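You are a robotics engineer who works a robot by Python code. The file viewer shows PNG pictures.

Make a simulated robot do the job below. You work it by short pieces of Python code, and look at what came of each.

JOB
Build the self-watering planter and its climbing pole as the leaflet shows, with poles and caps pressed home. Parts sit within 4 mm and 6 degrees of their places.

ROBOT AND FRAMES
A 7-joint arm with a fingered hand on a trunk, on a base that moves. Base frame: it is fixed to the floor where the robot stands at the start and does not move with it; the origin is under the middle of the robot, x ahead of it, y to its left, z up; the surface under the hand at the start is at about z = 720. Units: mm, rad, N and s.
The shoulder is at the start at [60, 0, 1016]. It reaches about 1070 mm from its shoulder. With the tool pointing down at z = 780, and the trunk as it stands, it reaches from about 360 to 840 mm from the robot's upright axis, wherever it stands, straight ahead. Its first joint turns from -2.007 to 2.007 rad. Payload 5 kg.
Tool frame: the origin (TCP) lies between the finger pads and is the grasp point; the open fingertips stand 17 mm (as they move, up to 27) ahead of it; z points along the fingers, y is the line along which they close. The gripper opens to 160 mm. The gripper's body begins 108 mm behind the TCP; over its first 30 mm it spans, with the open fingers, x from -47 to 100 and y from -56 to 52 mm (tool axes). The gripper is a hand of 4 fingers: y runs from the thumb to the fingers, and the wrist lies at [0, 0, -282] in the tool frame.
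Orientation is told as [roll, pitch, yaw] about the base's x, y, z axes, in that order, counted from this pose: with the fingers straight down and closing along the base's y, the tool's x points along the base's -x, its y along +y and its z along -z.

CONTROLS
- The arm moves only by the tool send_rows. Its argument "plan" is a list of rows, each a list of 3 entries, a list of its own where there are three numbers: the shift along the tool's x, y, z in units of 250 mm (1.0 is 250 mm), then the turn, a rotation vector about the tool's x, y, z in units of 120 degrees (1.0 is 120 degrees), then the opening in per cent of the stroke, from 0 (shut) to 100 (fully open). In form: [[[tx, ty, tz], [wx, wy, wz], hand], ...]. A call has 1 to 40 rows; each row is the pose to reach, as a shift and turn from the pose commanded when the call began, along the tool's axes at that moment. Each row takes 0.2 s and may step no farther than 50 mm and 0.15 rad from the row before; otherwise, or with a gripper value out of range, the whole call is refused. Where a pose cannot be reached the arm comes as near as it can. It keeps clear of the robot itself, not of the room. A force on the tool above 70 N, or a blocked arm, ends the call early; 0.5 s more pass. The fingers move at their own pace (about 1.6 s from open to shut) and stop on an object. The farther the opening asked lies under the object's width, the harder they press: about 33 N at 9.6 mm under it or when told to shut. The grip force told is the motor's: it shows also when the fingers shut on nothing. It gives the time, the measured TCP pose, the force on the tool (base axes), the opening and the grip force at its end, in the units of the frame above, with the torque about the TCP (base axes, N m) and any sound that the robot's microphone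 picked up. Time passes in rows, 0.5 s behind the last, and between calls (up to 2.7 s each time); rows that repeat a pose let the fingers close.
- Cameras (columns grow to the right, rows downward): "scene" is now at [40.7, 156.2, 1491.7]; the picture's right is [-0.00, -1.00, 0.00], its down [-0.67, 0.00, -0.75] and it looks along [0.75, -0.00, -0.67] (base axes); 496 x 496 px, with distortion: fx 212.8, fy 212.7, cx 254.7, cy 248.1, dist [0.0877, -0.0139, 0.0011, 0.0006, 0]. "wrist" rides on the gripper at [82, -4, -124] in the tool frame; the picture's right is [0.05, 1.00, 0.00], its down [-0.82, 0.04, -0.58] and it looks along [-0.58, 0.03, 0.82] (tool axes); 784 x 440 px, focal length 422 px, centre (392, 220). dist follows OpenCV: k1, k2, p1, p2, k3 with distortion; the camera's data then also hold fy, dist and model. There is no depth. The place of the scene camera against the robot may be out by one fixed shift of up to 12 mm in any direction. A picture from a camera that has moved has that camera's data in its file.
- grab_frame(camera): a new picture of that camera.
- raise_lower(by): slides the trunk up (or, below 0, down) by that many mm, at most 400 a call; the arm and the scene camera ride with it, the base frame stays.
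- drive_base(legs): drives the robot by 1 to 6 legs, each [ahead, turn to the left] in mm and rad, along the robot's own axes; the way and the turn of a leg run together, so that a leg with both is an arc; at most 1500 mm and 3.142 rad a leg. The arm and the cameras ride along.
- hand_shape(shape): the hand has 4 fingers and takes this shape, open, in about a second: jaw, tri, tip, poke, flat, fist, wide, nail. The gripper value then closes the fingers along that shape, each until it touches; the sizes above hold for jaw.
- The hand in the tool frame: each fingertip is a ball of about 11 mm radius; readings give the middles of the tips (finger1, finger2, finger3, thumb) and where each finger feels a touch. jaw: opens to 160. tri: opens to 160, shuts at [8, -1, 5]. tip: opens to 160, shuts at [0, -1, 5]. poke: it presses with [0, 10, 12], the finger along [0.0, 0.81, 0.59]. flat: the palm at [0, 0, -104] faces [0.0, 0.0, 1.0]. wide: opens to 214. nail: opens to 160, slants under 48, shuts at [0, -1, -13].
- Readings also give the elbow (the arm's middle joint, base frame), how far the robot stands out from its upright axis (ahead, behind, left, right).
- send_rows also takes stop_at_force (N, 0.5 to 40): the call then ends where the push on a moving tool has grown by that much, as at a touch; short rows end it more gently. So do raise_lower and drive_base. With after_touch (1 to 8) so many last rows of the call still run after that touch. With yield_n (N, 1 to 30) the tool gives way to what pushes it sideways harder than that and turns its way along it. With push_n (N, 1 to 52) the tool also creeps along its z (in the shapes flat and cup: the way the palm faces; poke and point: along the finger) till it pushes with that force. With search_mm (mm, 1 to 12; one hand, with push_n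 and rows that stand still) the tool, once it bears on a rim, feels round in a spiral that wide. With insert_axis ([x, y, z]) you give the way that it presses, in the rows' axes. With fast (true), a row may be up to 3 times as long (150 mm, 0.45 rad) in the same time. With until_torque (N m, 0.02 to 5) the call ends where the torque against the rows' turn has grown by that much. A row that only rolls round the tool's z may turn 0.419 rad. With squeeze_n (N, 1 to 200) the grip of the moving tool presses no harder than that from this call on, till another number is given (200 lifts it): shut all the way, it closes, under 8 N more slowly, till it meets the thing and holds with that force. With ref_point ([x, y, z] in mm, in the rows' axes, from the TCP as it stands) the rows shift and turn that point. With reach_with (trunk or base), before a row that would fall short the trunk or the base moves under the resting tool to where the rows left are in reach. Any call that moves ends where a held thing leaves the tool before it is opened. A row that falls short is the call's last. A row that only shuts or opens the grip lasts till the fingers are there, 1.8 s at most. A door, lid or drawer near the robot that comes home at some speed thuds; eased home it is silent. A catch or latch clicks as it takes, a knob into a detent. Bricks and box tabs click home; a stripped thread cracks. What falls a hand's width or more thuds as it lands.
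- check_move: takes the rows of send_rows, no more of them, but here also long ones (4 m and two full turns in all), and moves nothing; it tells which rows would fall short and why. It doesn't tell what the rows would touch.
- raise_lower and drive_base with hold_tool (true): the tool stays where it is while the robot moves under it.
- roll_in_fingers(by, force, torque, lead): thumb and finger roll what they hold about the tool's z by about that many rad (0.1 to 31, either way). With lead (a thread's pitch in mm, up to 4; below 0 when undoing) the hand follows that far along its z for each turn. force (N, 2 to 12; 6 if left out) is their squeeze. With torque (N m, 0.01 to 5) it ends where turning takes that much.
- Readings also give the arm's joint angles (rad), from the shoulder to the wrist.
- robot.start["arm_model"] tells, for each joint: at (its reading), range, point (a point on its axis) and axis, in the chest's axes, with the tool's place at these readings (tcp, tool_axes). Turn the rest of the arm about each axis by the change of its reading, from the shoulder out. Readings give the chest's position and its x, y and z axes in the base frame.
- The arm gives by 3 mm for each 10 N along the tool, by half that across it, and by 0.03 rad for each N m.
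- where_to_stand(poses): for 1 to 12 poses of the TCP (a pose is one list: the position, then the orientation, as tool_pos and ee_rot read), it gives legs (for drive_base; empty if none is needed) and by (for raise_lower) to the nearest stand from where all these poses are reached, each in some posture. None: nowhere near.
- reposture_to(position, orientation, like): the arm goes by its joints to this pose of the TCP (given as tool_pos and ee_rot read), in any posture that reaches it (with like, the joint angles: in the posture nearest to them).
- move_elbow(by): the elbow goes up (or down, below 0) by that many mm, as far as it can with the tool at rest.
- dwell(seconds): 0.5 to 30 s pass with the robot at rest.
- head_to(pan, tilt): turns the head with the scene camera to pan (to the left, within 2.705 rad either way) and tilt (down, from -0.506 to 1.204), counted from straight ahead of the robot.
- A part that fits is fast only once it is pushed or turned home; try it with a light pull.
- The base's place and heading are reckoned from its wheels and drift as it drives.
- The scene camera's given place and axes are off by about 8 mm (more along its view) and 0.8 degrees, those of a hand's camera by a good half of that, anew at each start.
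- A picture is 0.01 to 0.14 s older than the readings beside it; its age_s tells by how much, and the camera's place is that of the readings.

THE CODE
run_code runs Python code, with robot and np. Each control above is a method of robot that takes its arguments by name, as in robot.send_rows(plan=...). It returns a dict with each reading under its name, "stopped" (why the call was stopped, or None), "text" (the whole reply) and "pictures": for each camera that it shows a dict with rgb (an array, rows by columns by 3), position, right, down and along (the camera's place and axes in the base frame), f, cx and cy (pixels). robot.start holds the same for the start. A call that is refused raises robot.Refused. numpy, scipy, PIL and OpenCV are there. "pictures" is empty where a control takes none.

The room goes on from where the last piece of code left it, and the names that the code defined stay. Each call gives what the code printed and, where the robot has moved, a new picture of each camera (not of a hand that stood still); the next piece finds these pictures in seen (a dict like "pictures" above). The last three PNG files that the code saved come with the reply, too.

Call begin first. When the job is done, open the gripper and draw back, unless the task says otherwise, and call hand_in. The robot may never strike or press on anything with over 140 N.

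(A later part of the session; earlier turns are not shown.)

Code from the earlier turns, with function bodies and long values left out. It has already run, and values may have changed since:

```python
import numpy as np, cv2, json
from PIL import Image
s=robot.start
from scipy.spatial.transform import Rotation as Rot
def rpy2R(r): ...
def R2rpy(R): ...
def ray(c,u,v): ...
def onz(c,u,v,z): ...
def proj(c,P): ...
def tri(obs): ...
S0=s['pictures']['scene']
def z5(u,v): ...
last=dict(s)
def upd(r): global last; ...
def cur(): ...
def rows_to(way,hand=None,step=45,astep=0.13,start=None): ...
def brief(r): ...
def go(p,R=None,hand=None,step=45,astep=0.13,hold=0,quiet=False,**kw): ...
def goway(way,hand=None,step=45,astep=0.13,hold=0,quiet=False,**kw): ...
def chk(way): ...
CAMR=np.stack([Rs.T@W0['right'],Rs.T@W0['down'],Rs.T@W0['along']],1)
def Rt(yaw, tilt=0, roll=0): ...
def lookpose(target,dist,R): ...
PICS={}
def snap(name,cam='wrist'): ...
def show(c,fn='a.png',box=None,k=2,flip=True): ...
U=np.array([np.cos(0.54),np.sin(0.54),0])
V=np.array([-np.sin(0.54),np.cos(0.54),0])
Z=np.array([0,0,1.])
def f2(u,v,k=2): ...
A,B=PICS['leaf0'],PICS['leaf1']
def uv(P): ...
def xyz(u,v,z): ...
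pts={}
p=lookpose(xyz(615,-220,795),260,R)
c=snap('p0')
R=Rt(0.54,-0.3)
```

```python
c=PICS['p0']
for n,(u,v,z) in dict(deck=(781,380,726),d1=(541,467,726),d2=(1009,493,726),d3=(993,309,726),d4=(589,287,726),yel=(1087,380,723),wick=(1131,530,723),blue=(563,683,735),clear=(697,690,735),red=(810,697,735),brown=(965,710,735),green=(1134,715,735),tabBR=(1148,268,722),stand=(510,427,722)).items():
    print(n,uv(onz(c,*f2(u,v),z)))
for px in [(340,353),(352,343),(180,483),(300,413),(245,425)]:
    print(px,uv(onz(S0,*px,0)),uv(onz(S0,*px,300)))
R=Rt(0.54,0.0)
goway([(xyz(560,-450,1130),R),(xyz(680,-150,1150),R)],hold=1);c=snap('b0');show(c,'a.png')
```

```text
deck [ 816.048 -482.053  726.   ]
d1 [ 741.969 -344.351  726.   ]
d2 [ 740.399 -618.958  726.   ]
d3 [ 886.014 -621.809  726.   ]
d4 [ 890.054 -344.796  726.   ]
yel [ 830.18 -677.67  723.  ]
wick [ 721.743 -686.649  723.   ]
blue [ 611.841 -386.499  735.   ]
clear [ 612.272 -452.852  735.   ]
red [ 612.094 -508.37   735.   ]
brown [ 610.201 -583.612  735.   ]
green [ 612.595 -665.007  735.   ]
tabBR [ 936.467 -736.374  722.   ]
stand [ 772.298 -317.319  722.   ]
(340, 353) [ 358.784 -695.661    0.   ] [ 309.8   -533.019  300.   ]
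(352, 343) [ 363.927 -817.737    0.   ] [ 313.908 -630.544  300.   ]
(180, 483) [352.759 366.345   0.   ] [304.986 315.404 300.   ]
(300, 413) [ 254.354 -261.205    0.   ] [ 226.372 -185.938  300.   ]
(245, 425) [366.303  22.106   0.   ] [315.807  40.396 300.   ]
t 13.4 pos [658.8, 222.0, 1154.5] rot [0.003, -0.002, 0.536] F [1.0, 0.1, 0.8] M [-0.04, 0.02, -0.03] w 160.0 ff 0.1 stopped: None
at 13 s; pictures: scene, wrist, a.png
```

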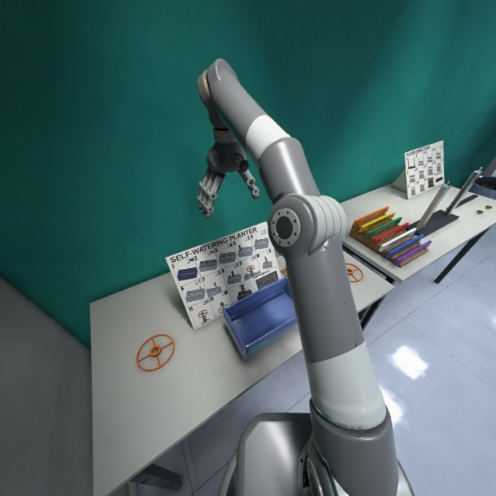

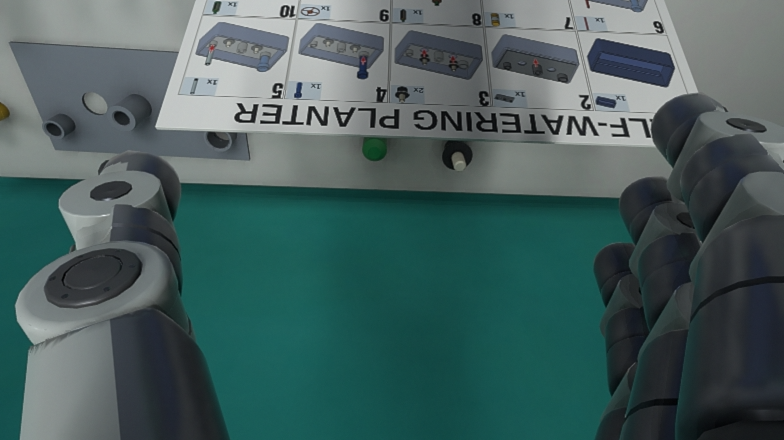

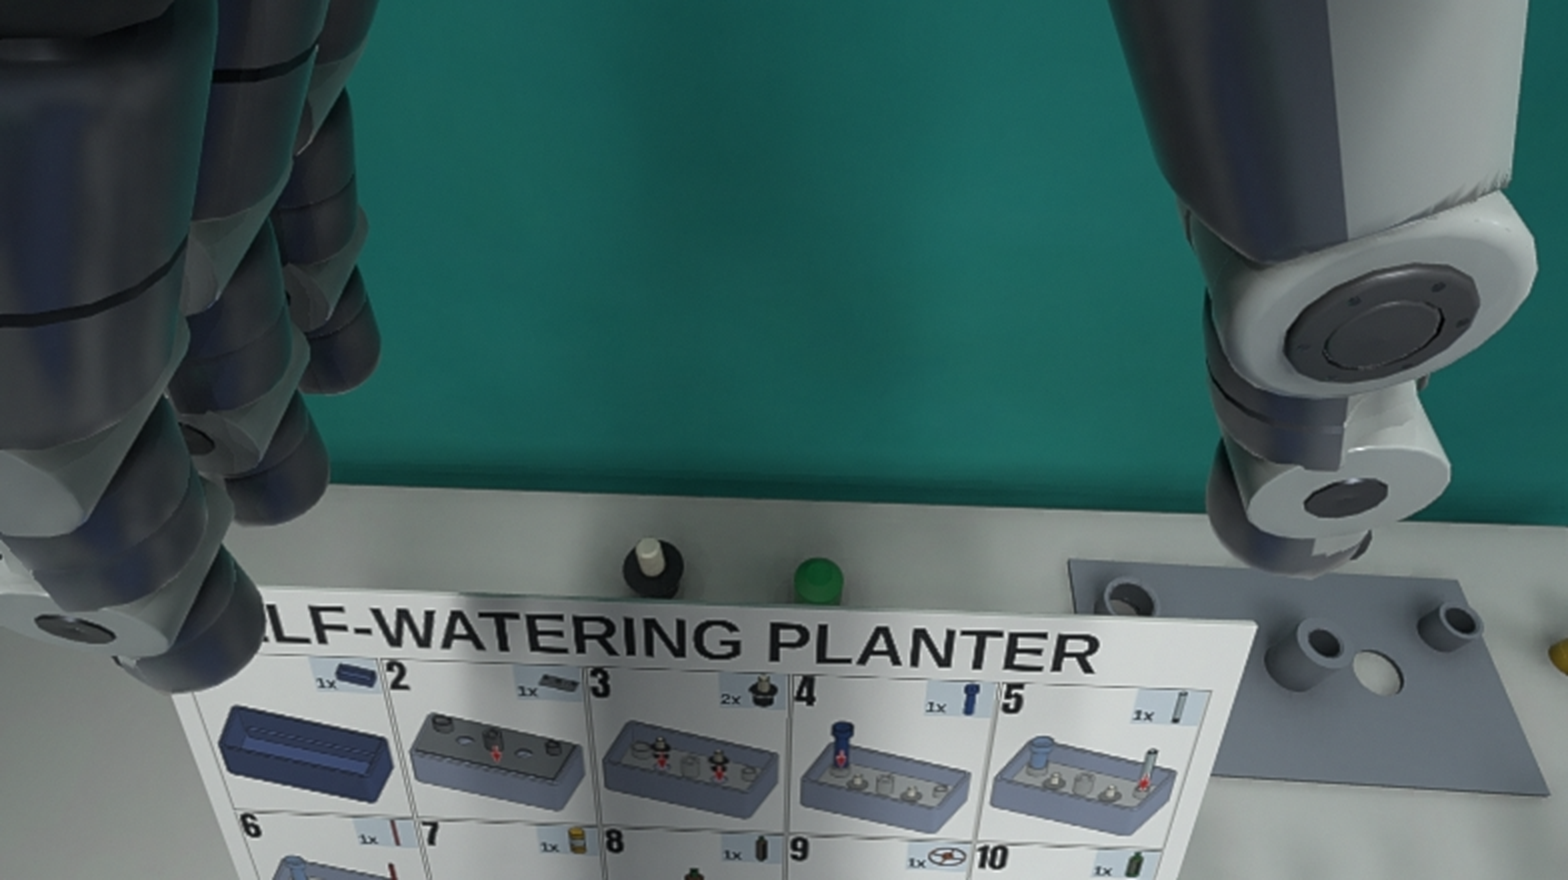

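```python
c=PICS['b0']
print(uv(onz(c,*f2(653,566),750)),uv(onz(c,*f2(819,575),755)))
print(last['text'])
r=upd(robot.head_to(pan=0.0,tilt=1.2));c=snap('sdown','scene');show(c,'a.png',k=2.5,flip=False)
```

```text
[859.458 -48.232 750.   ] [ 855.764 -163.533  755.   ]
time_s: 13.4
tool_pos: [658.8, 222.0, 1154.5]
ee_rot: [0.003, -0.002, 0.536]
force: [1.0, 0.1, 0.8]
moment: [-0.04, 0.02, -0.03]
width: 160.0
finger_force: 0.1
shape: jaw
fingertips: [[30.6, 90.2, 6.0], [-0.3, 90.1, 5.9], [-30.4, 89.9, 6.6], [0.2, -91.7, 3.5]]
joint angles: [-0.15, 0.7, 0.557, 0.649, -1.237, 2.354, -2.498]
elbow: [328.0, 62.1, 1291.5]
joints allow a turn about the tool's z of: [5.585, -0.524]
trunk travel left (down, up): [-625.0, 365.0]
robot x, y, heading: [1.5, 0.6, 0.002]
stands out: [725.0, 302.0, 345.0, 345.0]
chest position: [-0.4, -0.1, 1017.7]
chest axes: [[1.0, -0.0001, -0.0001], [0.0001, 1.0, -0.0005], [0.0001, 0.0005, 1.0]]
head pan, tilt: [-0.003, 0.728]
at 15 s; pictures: scene, wrist, a.png
```

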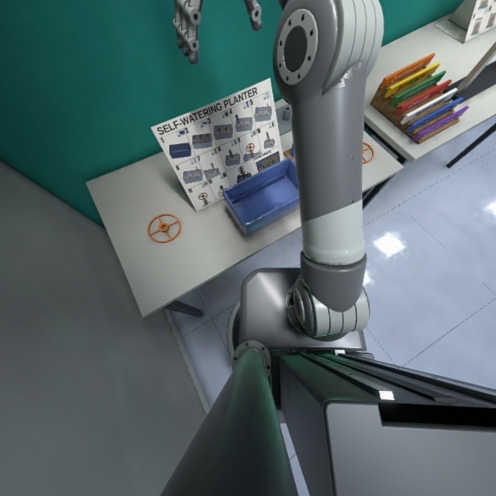

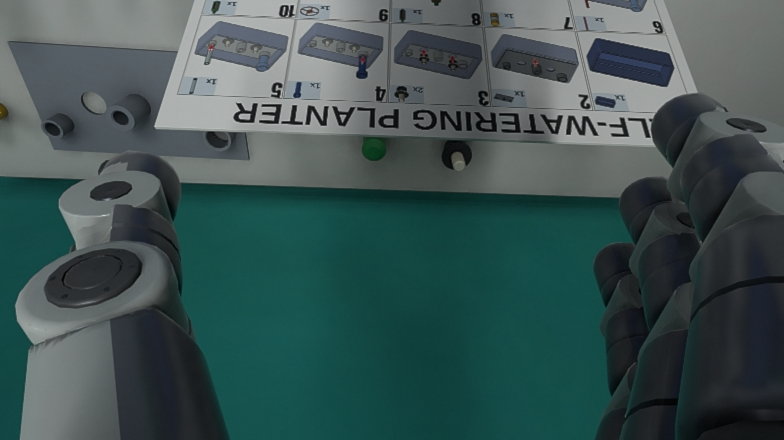

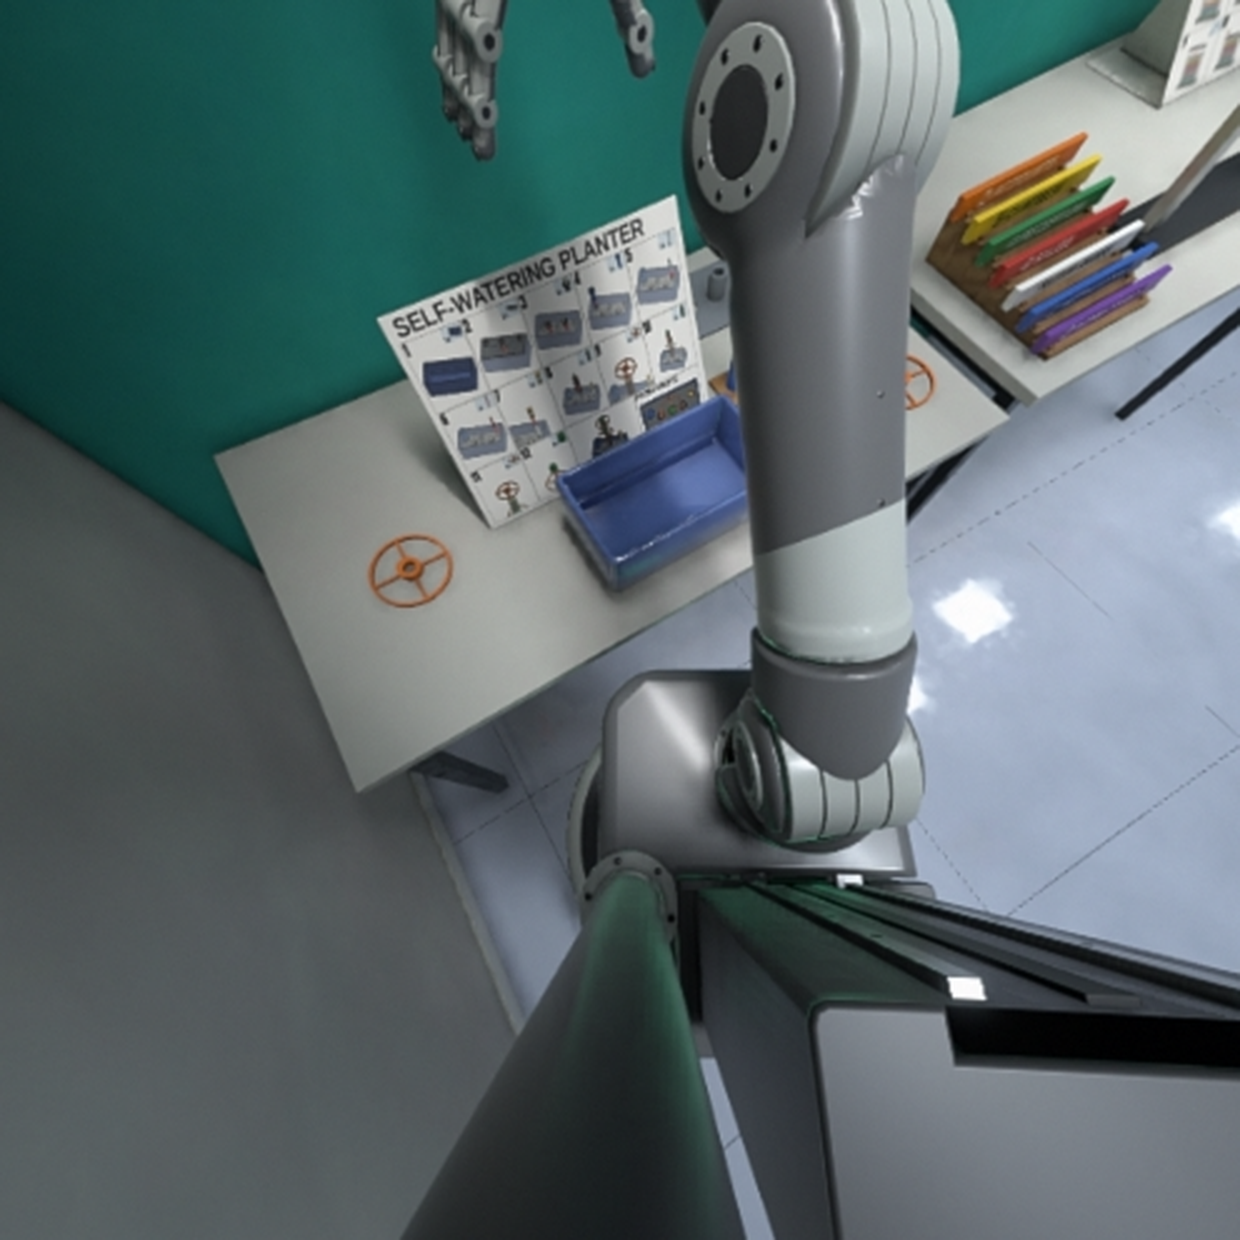

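```python
c=PICS['sdown'];print({k:v for k,v in c.items() if k!='rgb'})
for z in (850,900): print(onz(c,690/2.5,672/2.5,z),onz(c,603/2.5,800/2.5,z),onz(c,912/2.5,870/2.5,z))
print(uv(onz(c,215/2.5,457/2.5,722)),uv(onz(c,358/2.5,790/2.5,722)),uv(onz(c,1008/2.5,418/2.5,722)),uv(onz(c,497/2.5,785/2.5,0)))
upd(robot.head_to(pan=0.0,tilt=0.85))
way=[([560,50,1150],Rt(-0.5)),([520,-300,1050],Rt(-2.0)),([520,-350,1000],Rt(-3.6,0.35))]
chk(way)
```

```text
{'position': array([   4.1,  156.8, 1452.6]), 'right': array([ 0.001, -1.   ,  0.   ]), 'down': array([-0.932, -0.001, -0.361]), 'along': array([ 0.361,  0.   , -0.932]), 'f': 212.8, 'cx': 254.7, 'cy': 248.1, 'fy': 212.7, 'dist': array([ 0.088, -0.014,  0.001,  0.001,  0.   ]), 'model': 'radial', 'age_s': 0.081}
[172.949  94.705 850.   ] [ 32.515 192.695 850.   ] [ -28.423 -117.216  850.   ]
[158.939  99.857 900.   ] [ 30.157 189.717 900.   ] [-25.725 -94.48  900.   ]
[908.213 417.536 722.   ] [310.472 411.923 722.   ] [ 321.046 -718.259  722.   ] [361.015 387.156   0.   ]
would fall short: row 9, 10, 11, 12 (row 9: joint 7 at its end (1 is at the shoulder); short by 7.0 mm and 2.915 rad; another posture of the arm reaches the last pose; with reach_with the robot looks for a place from which the rows are in reach)
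fingertips at the last pose, as now bent (base frame): [[511.0, -445.0, 984.0], [485.0, -432.0, 994.0], [460.0, -420.0, 1004.0], [567.0, -269.0, 995.0]]
at 16 s; pictures: scene, wrist
```

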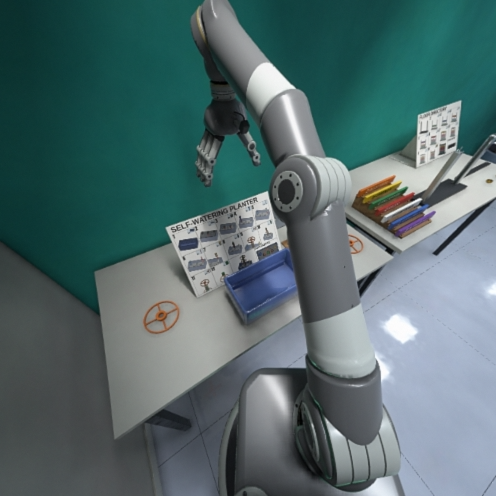

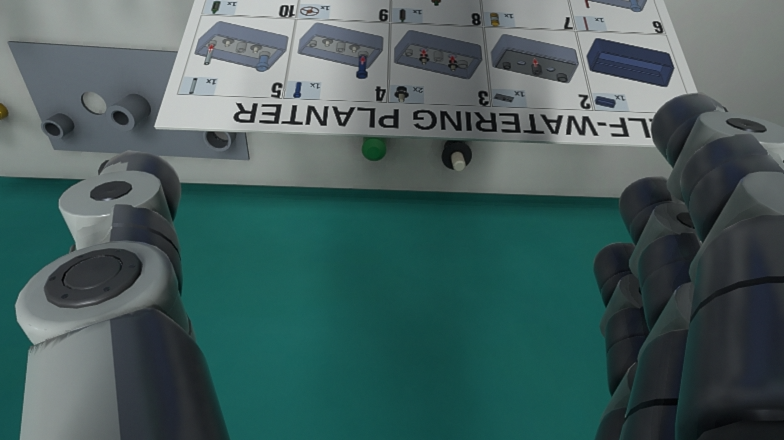

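```python
goway([([560,50,1150],Rt(-0.5)),([540,-200,1080],Rt(-2.0))])
goway([([540,-250,1020],Rt(-3.55,0.4))],hold=1)
c=snap('self');show(c)
print(last['joint angles'])
```

```text
t 20.4 pos [546.4, -201.5, 1079.2] rot [0.004, -0.004, -2.004] F [-0.2, 0.3, -0.6] M [-0.04, 0.01, 0.0] w 160.0 ff 0.0 stopped: None
t 23.4 pos [540.7, -248.7, 1017.9] rot [0.002, -0.403, 2.736] F [0.6, 0.7, -0.1] M [-0.03, 0.02, 0.03] w 160.0 ff 0.0 stopped: None
[0.401, 0.623, -0.112, 1.127, -0.785, 2.253, 0.661]
at 23 s; pictures: scene, wrist, a.png
```

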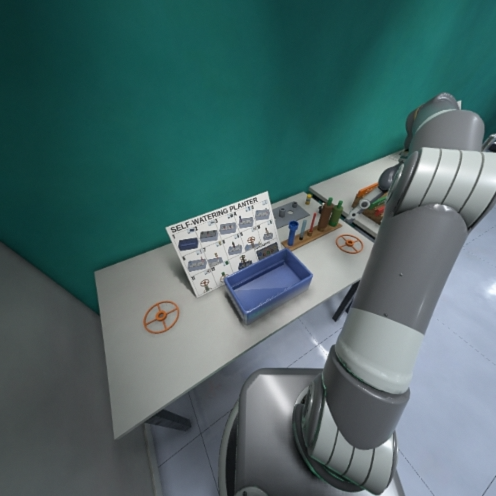

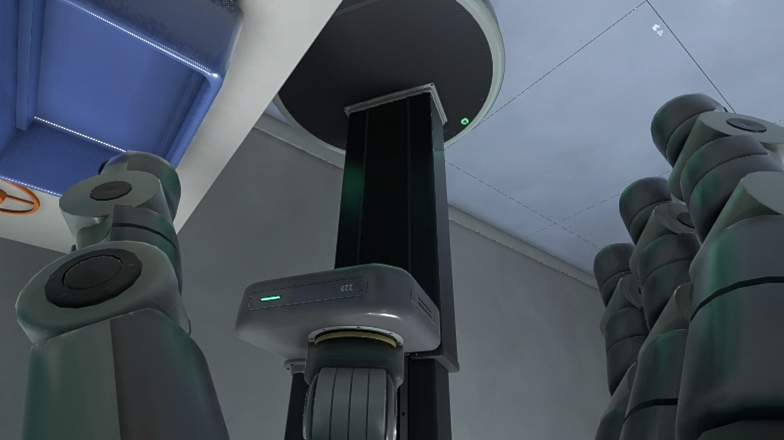

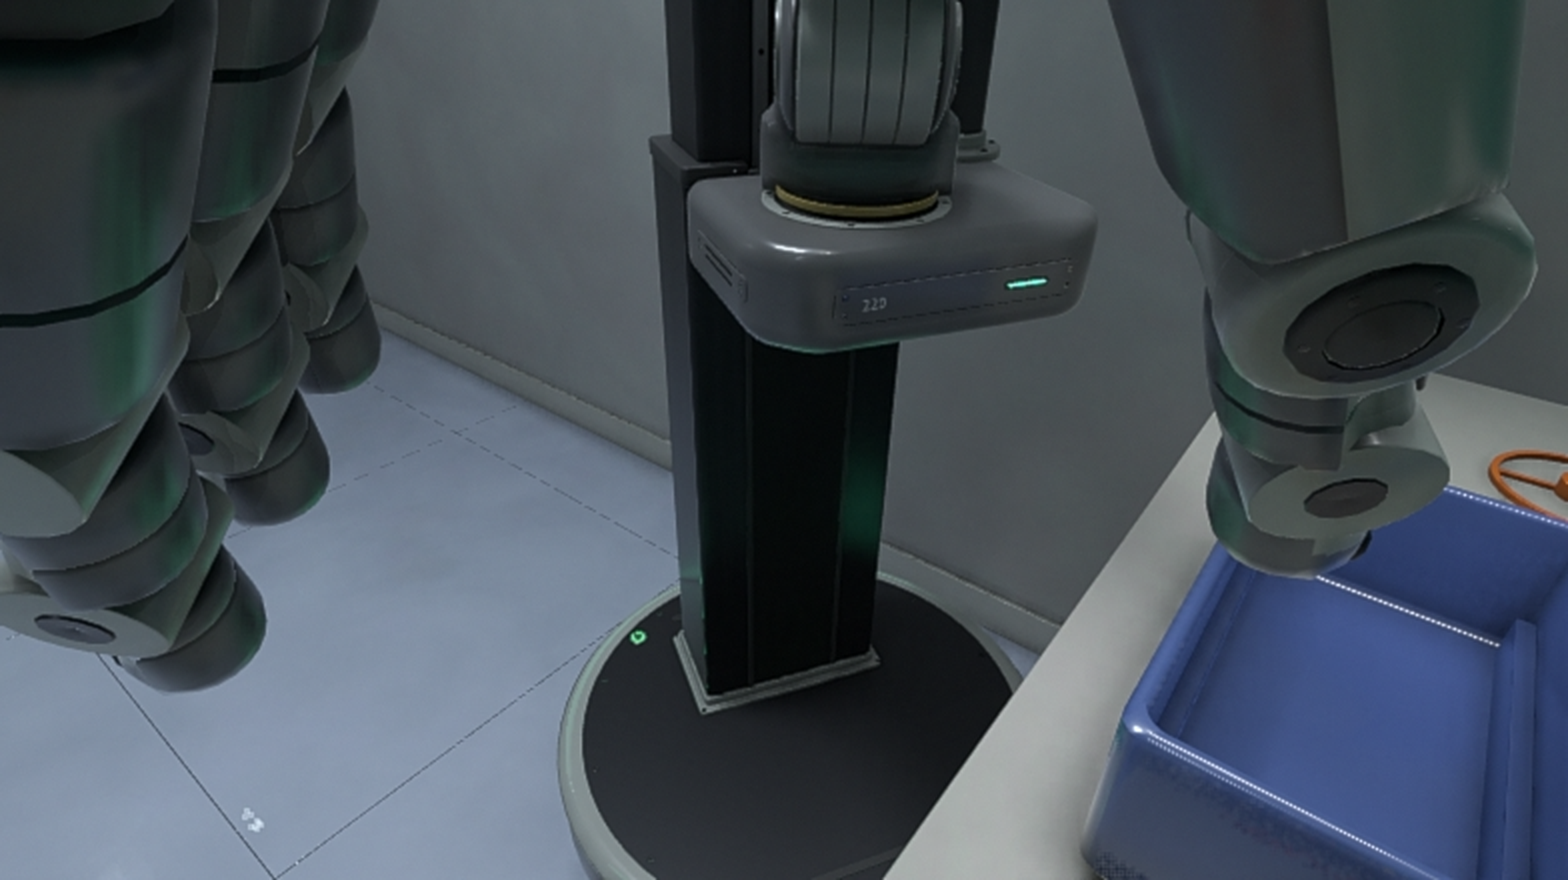

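```python
goway([([500,-100,1080],Rt(-1.6))])
brief(upd(robot.raise_lower(by=80)))
r=upd(robot.drive_base(legs=[[0,-1.03],[335,0],[0,1.57]]));brief(r);print(r['text'])
```

```text
t 27.0 pos [497.7, -102.0, 1080.8] rot [0.008, -0.002, -1.602] F [0.1, 0.1, 0.6] M [-0.03, -0.03, 0.04] w 160.0 ff 0.0 stopped: None
t 28.6 pos [499.1, -100.8, 1160.1] rot [0.006, 0.0, -1.605] F [0.7, 0.1, 0.3] M [-0.01, -0.02, 0.01] w 160.0 ff 0.1 stopped: None
t 37.1 pos [649.2, -109.8, 1160.5] rot [0.006, -0.002, -1.035] F [0.0, -0.9, 0.6] M [-0.01, 0.02, 0.0] w 160.0 ff 0.1 stopped: None
time_s: 37.1
tool_pos: [649.2, -109.8, 1160.5]
ee_rot: [0.006, -0.002, -1.035]
force: [0.0, -0.9, 0.6]
moment: [-0.01, 0.02, 0.0]
width: 160.0
finger_force: 0.1
shape: jaw
fingertips: [[30.6, 90.2, 6.0], [-0.3, 90.1, 5.9], [-30.4, 89.9, 6.6], [0.2, -91.7, 3.5]]
joint angles: [0.492, 0.04, 0.272, 1.728, -0.503, 1.635, -0.682]
elbow: [279.9, -244.7, 1478.1]
trunk travel left (down, up): [-704.0, 286.0]
robot x, y, heading: [178.6, -287.9, 0.558]
stands out: [602.0, 302.0, 345.0, 345.0]
chest position: [175.3, -289.7, 1094.3]
chest axes: [[0.8465, 0.5325, 0.0], [-0.5325, 0.8465, -0.0001], [-0.0001, 0.0, 1.0]]
head pan, tilt: [0.002, 0.848]
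at 37 s; pictures: scene, wrist
```

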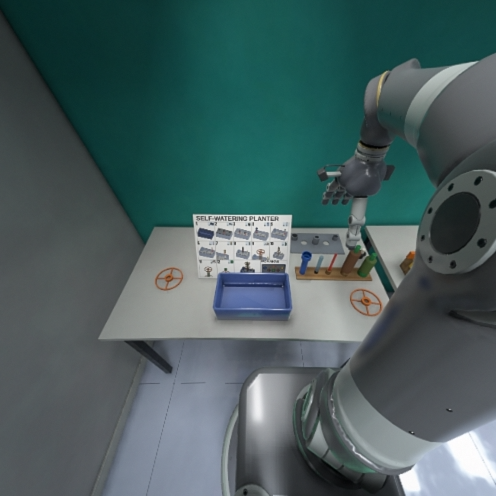

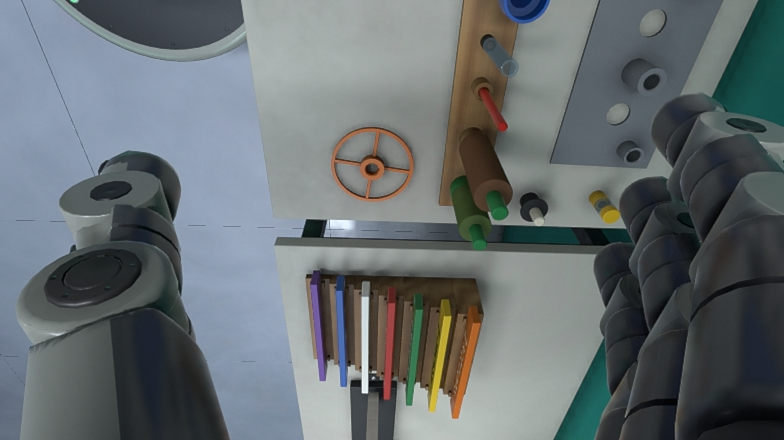

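```python
r=upd(robot.drive_base(legs=[[115,0]]));brief(r);print(r['robot x, y, heading'],uv([*r['robot x, y, heading'][:2],0]),r['chest position'])
AM=s['arm_model']
def fk(q,full=False):
    # returns tcp & R in chest axes
    pts=[np.array(p,float) for p in AM['point']];ax=[np.array(a,float)/np.linalg.norm(a) for a in AM['axis']]
    T=np.eye(4);out=[]
    for i in range(7):
        out.append((T@np.r_[pts[i],1])[:3])
        Ri=Rot.from_rotvec(ax[i]*(q[i]-AM['at'][i])).as_matrix()
        Ti=np.eye(4);Ti[:3,:3]=Ri;Ti[:3,3]=pts[i]-Ri@pts[i];T=T@Ti
    p=(T@np.r_[AM['tcp'],1])[:3];R=T[:3,:3]@np.array(AM['tool_axes']).T
    return (p,R,out) if full else (p,R)
def links(r=None):
    r=r or last
    C=np.array(r['chest axes']).T;o=np.array(r['chest position'])
    p,R,out=fk(r['joint angles'],True)
    return [uv(o+C@x) for x in (out[1],out[3],out[5],p)]
print(links(),uv(last['tool_pos']))
```

```text
t 38.4 pos [746.5, -48.6, 1161.9] rot [0.006, -0.002, -1.035] F [-0.6, -0.2, 0.0] M [0.04, -0.03, -0.02] w 160.0 ff 0.0 stopped: None
[271.8, -225.9, 0.559] [ 116.982 -333.499    0.   ] [271.6, -229.3, 1095.9]
[array([ 174.949, -335.029, 1096.066]), array([ 227.053, -349.87 , 1481.181]), array([ 612.81 , -427.052, 1443.943]), array([ 614.769, -427.666, 1162.25 ])] [ 615.293 -425.487 1161.9  ]
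at 38 s; pictures: scene, wrist
```

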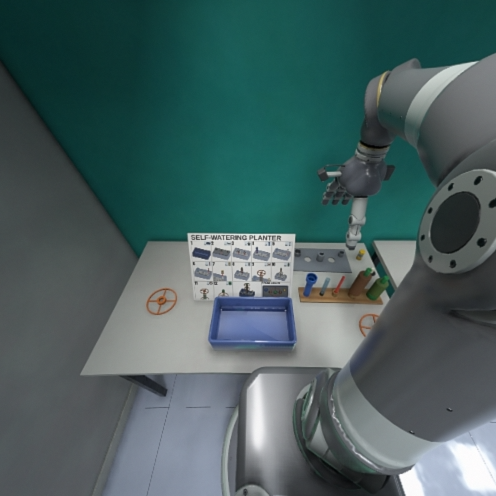

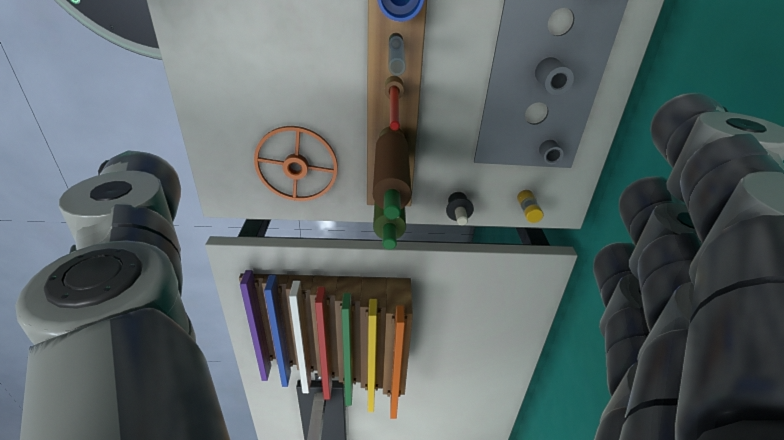

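```python
Y0=0.55
def T(dy=0,tilt=0,roll=0): return Rt(Y0+dy,tilt,roll)
META={}
def shot(name):
    r=robot.grab_frame(camera='wrist');c=r['pictures']['wrist'];PICS[name]=c
    META[name]=dict(p=np.array(last['tool_pos'],float),R=rpy2R(last['ee_rot']),q=last['joint angles'])
    R=META[name]['R'];
    Rc=np.stack([c['right'],c['down'],c['along']],1)
    return c
def mosaic(names,fn='a.png',cols=2):
    ims=[PICS[n]['rgb'][::-1,::-1] for n in names]
    while len(ims)%cols: ims.append(np.zeros_like(ims[0]))
    Image.fromarray(np.vstack([np.hstack(ims[i:i+cols]) for i in range(0,len(ims),cols)])).save(fn)
go(xyz(740,-390,1060),T(-np.pi/2,-0.15),hold=2);shot('c1')
go(xyz(700,-480,1010),T(-0.7,-0.1),hold=2);shot('c2')
go(xyz(680,-490,980),T(0,-0.1),hold=2);shot('c3')
go(xyz(560,-520,1000),T(0,0.0),hold=2);shot('c4')
for n in ['c1','c2','c3','c4']:
    c=PICS[n];m=META[n];Rc=np.stack([c['right'],c['down'],c['along']],1)
    print(n,m['R'].T@(c['position']-m['p']),Rot.from_matrix(CAMR.T@m['R'].T@Rc).as_rotvec(),m['q'])
mosaic(['c1','c2','c3','c4'])
```

```text
t 39.8 pos [837.5, 48.6, 1059.2] rot [-0.001, 0.146, -1.02] F [0.9, -1.1, 0.2] M [0.01, 0.01, 0.0] w 160.0 ff 0.2 stopped: None
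t 41.8 pos [848.1, -51.7, 1010.5] rot [0.003, 0.105, -0.153] F [0.1, -0.1, -0.3] M [-0.01, 0.0, 0.01] w 160.0 ff 0.0 stopped: None
t 43.6 pos [834.1, -73.7, 978.0] rot [0.002, 0.097, 0.555] F [-0.2, -0.2, 0.2] M [0.01, -0.04, 0.01] w 160.0 ff 0.0 stopped: None
t 44.9 pos [746.7, -159.3, 1003.6] rot [-0.007, -0.001, 0.55] F [0.2, 0.6, -0.4] M [-0.01, -0.02, 0.02] w 160.0 ff 0.1 stopped: None
c1 [  79.372   -5.896 -124.977] [ 0.001 -0.001 -0.001] [0.412, 0.429, 0.298, 1.499, -0.407, 1.484, -0.565]
c2 [  80.846   -6.192 -123.224] [-0.001  0.001  0.   ] [0.604, 0.466, 0.38, 1.588, -0.538, 1.436, -1.471]
c3 [  82.331   -3.586 -124.218] [ 0.002  0.002 -0.001] [0.7, 0.471, 0.503, 1.695, -0.644, 1.344, -2.053]
c4 [  82.12    -3.594 -126.16 ] [0.002 0.002 0.001] [0.948, 0.113, 0.504, 2.073, -0.38, 1.133, -2.272]
at 45 s; pictures: scene, wrist, a.png
```

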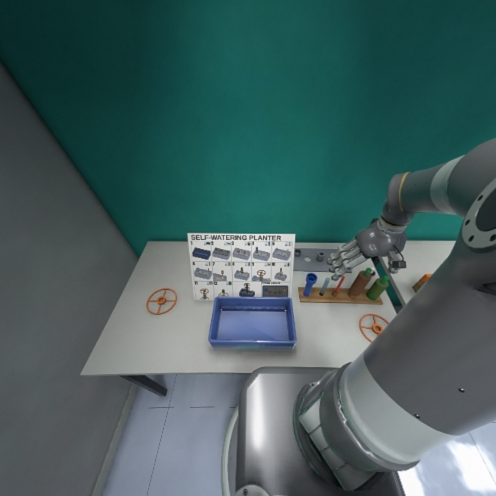

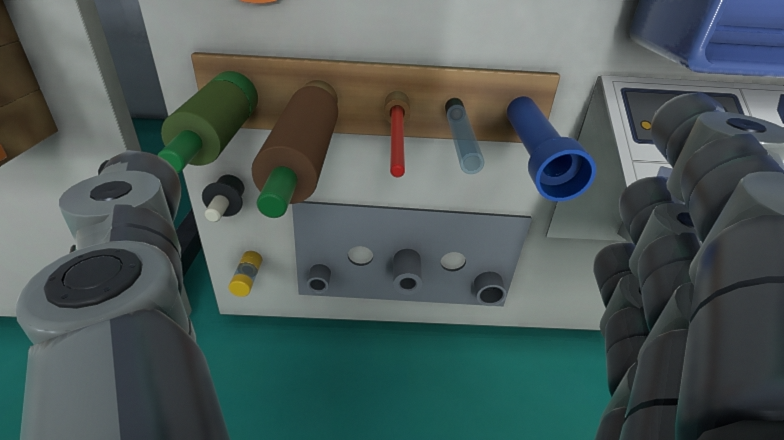

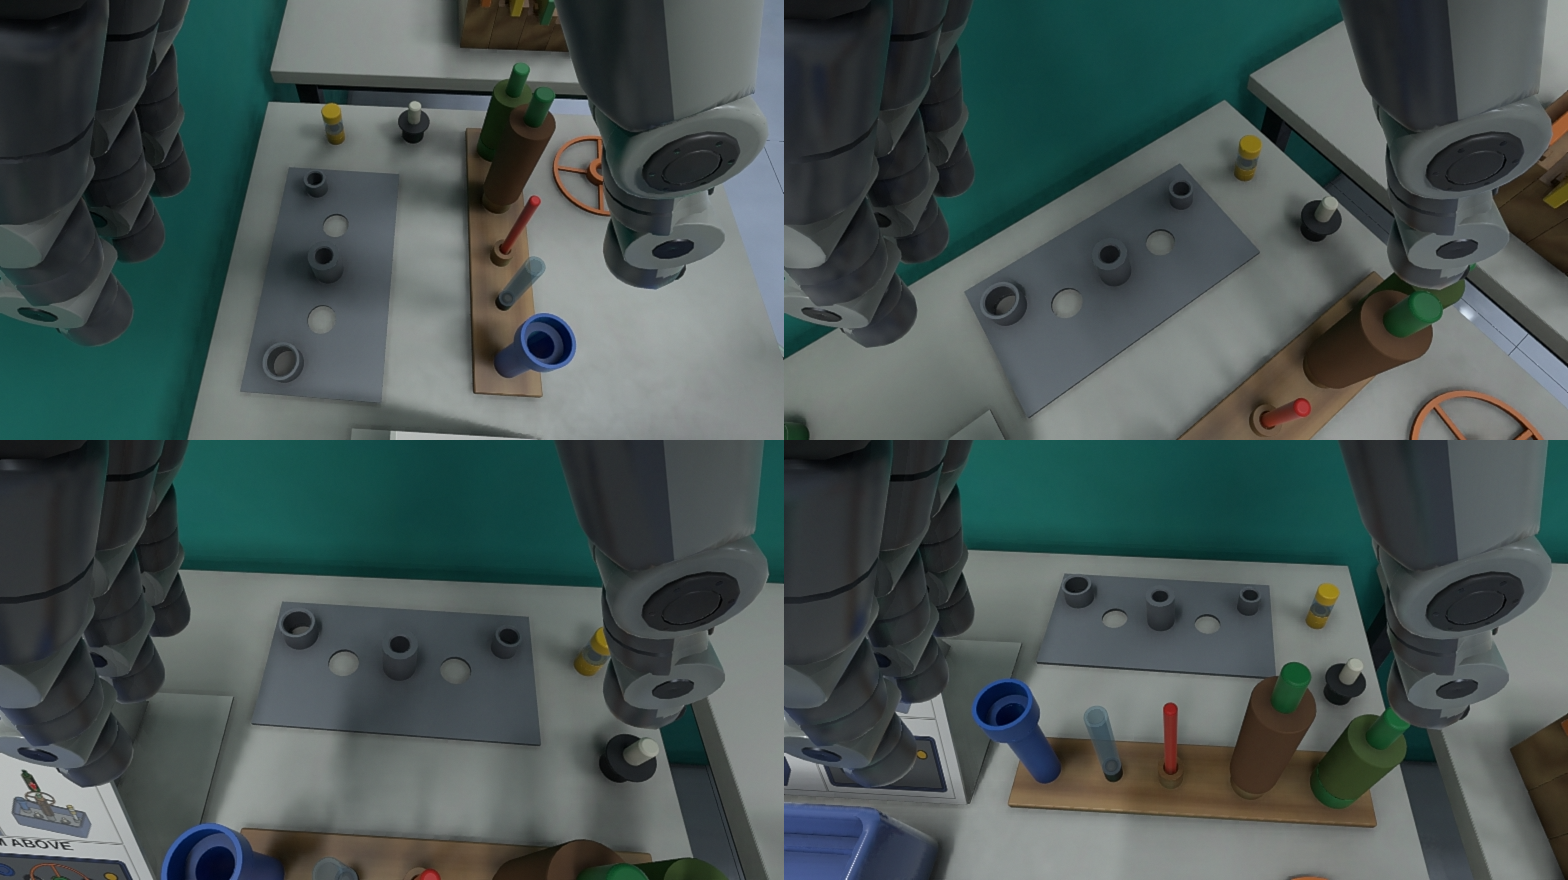

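```python
r=robot.grab_frame(camera='wrist');print(r.keys());print(r['text'])
print(PICS['c4']['position'],seen['wrist']['position'],r['pictures']['wrist']['position'])
for i in range(3):
    r=upd(robot.dwell(seconds=0.5));brief(r);c=robot.grab_frame(camera='wrist')['pictures']['wrist'];R=rpy2R(r['ee_rot']);print(c['position'],R.T@(c['position']-r['tool_pos']),uv(r['tool_pos']),r['joint angles'],r['chest position'],links(r)[-1])
```

```text
dict_keys(['stopped', 'text', 'taken', 'pictures'])
taken
[ 678.  -204.6 1129.7] [ 678.  -204.6 1129.7] [ 678.  -204.6 1129.7]
t 45.4 pos [747.2, -159.0, 1003.3] rot [-0.007, 0.001, 0.55] F [-0.7, 0.7, 0.1] M [0.02, -0.01, 0.02] w 160.0 ff 0.1 stopped: None
[ 678.8 -204.1 1128.4] [  82.011   -3.572 -124.996] [ 559.132 -520.538 1003.3  ] [0.946, 0.115, 0.504, 2.073, -0.382, 1.134, -2.271] [271.9, -226.9, 1095.9] [ 558.979 -518.615 1004.522]
t 45.9 pos [747.2, -159.0, 1003.3] rot [-0.007, 0.001, 0.55] F [0.1, 0.1, 0.5] M [0.01, 0.02, -0.02] w 160.0 ff 0.1 stopped: None
[ 678.8 -204.1 1128.4] [  82.011   -3.572 -124.996] [ 559.132 -520.538 1003.3  ] [0.946, 0.115, 0.504, 2.072, -0.382, 1.134, -2.271] [271.8, -227.0, 1095.9] [ 559.271 -518.866 1004.913]
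t 46.4 pos [747.2, -159.0, 1003.3] rot [-0.007, 0.001, 0.55] F [0.8, -0.4, -0.6] M [-0.03, 0.04, 0.0] w 160.0 ff 0.1 stopped: None
[ 678.8 -204.1 1128.4] [  82.011   -3.572 -124.996] [ 559.132 -520.538 1003.3  ] [0.946, 0.115, 0.504, 2.072, -0.382, 1.134, -2.271] [271.8, -226.9, 1095.9] [ 559.323 -518.78  1004.913]
at 46 s; pictures: scene, wrist
```

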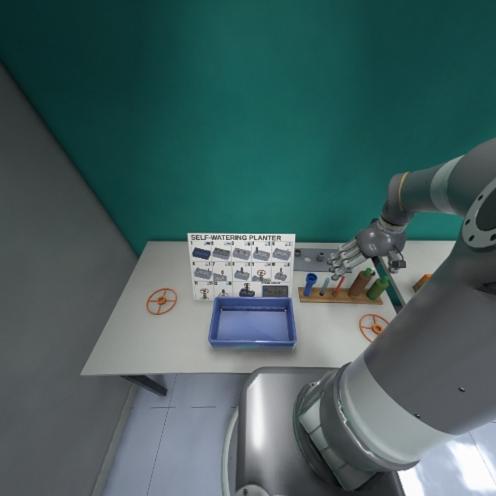

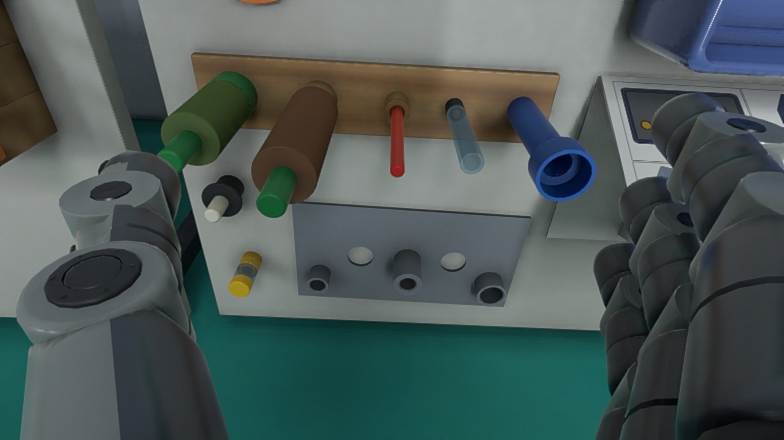

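```python
go(xyz(560,-480,1020),T(-np.pi/2,0.0),hold=2);shot('c5')
go(xyz(660,-520,1020),T(-2.4,-0.1),hold=2);shot('c6')
go(xyz(700,-560,1040),T(-np.pi,-0.15),hold=2);shot('c7')
go(xyz(720,-680,1030),T(-4.1,-0.15),hold=2);shot('c8')
go(xyz(700,-700,1020),T(-4.71,-0.1),hold=2);shot('c9')
go(xyz(790,-620,990),T(-4.71,-0.1),hold=2);shot('c10')
print(last['joint angles'])
mosaic(['c5','c6','c7','c8','c9','c10'])
```

```text
t 49.5 pos [727.1, -124.6, 1017.2] rot [-0.001, 0.007, -1.023] F [0.5, 0.1, 0.6] M [0.01, -0.03, -0.02] w 160.0 ff 0.1 stopped: None
t 51.5 pos [832.3, -103.6, 1020.4] rot [0.006, 0.1, -1.851] F [-0.1, 0.0, 0.2] M [0.05, -0.01, 0.02] w 160.0 ff 0.1 stopped: None
t 53.4 pos [889.6, -122.8, 1040.7] rot [-0.002, 0.147, -2.59] F [-0.6, 0.1, 0.4] M [-0.02, -0.01, 0.01] w 160.0 ff 0.1 stopped: None
t 55.6 pos [967.9, -214.1, 1029.8] rot [0.002, 0.151, 2.732] F [0.5, 0.5, 0.7] M [-0.03, -0.01, 0.0] w 160.0 ff 0.0 stopped: None
t 57.2 pos [958.4, -238.6, 1019.3] rot [-0.002, 0.095, 2.122] F [0.3, 0.8, -0.8] M [0.02, -0.01, -0.01] w 160.0 ff 0.1 stopped: None
t 58.5 pos [996.5, -122.3, 992.9] rot [0.002, 0.104, 2.124] F [-0.1, 0.2, -0.1] M [0.03, 0.01, -0.01] w 160.0 ff 0.3 stopped: None
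[0.33, 0.709, -0.143, 1.201, -0.408, 1.414, 2.311]
at 59 s; pictures: scene, wrist, a.png
```

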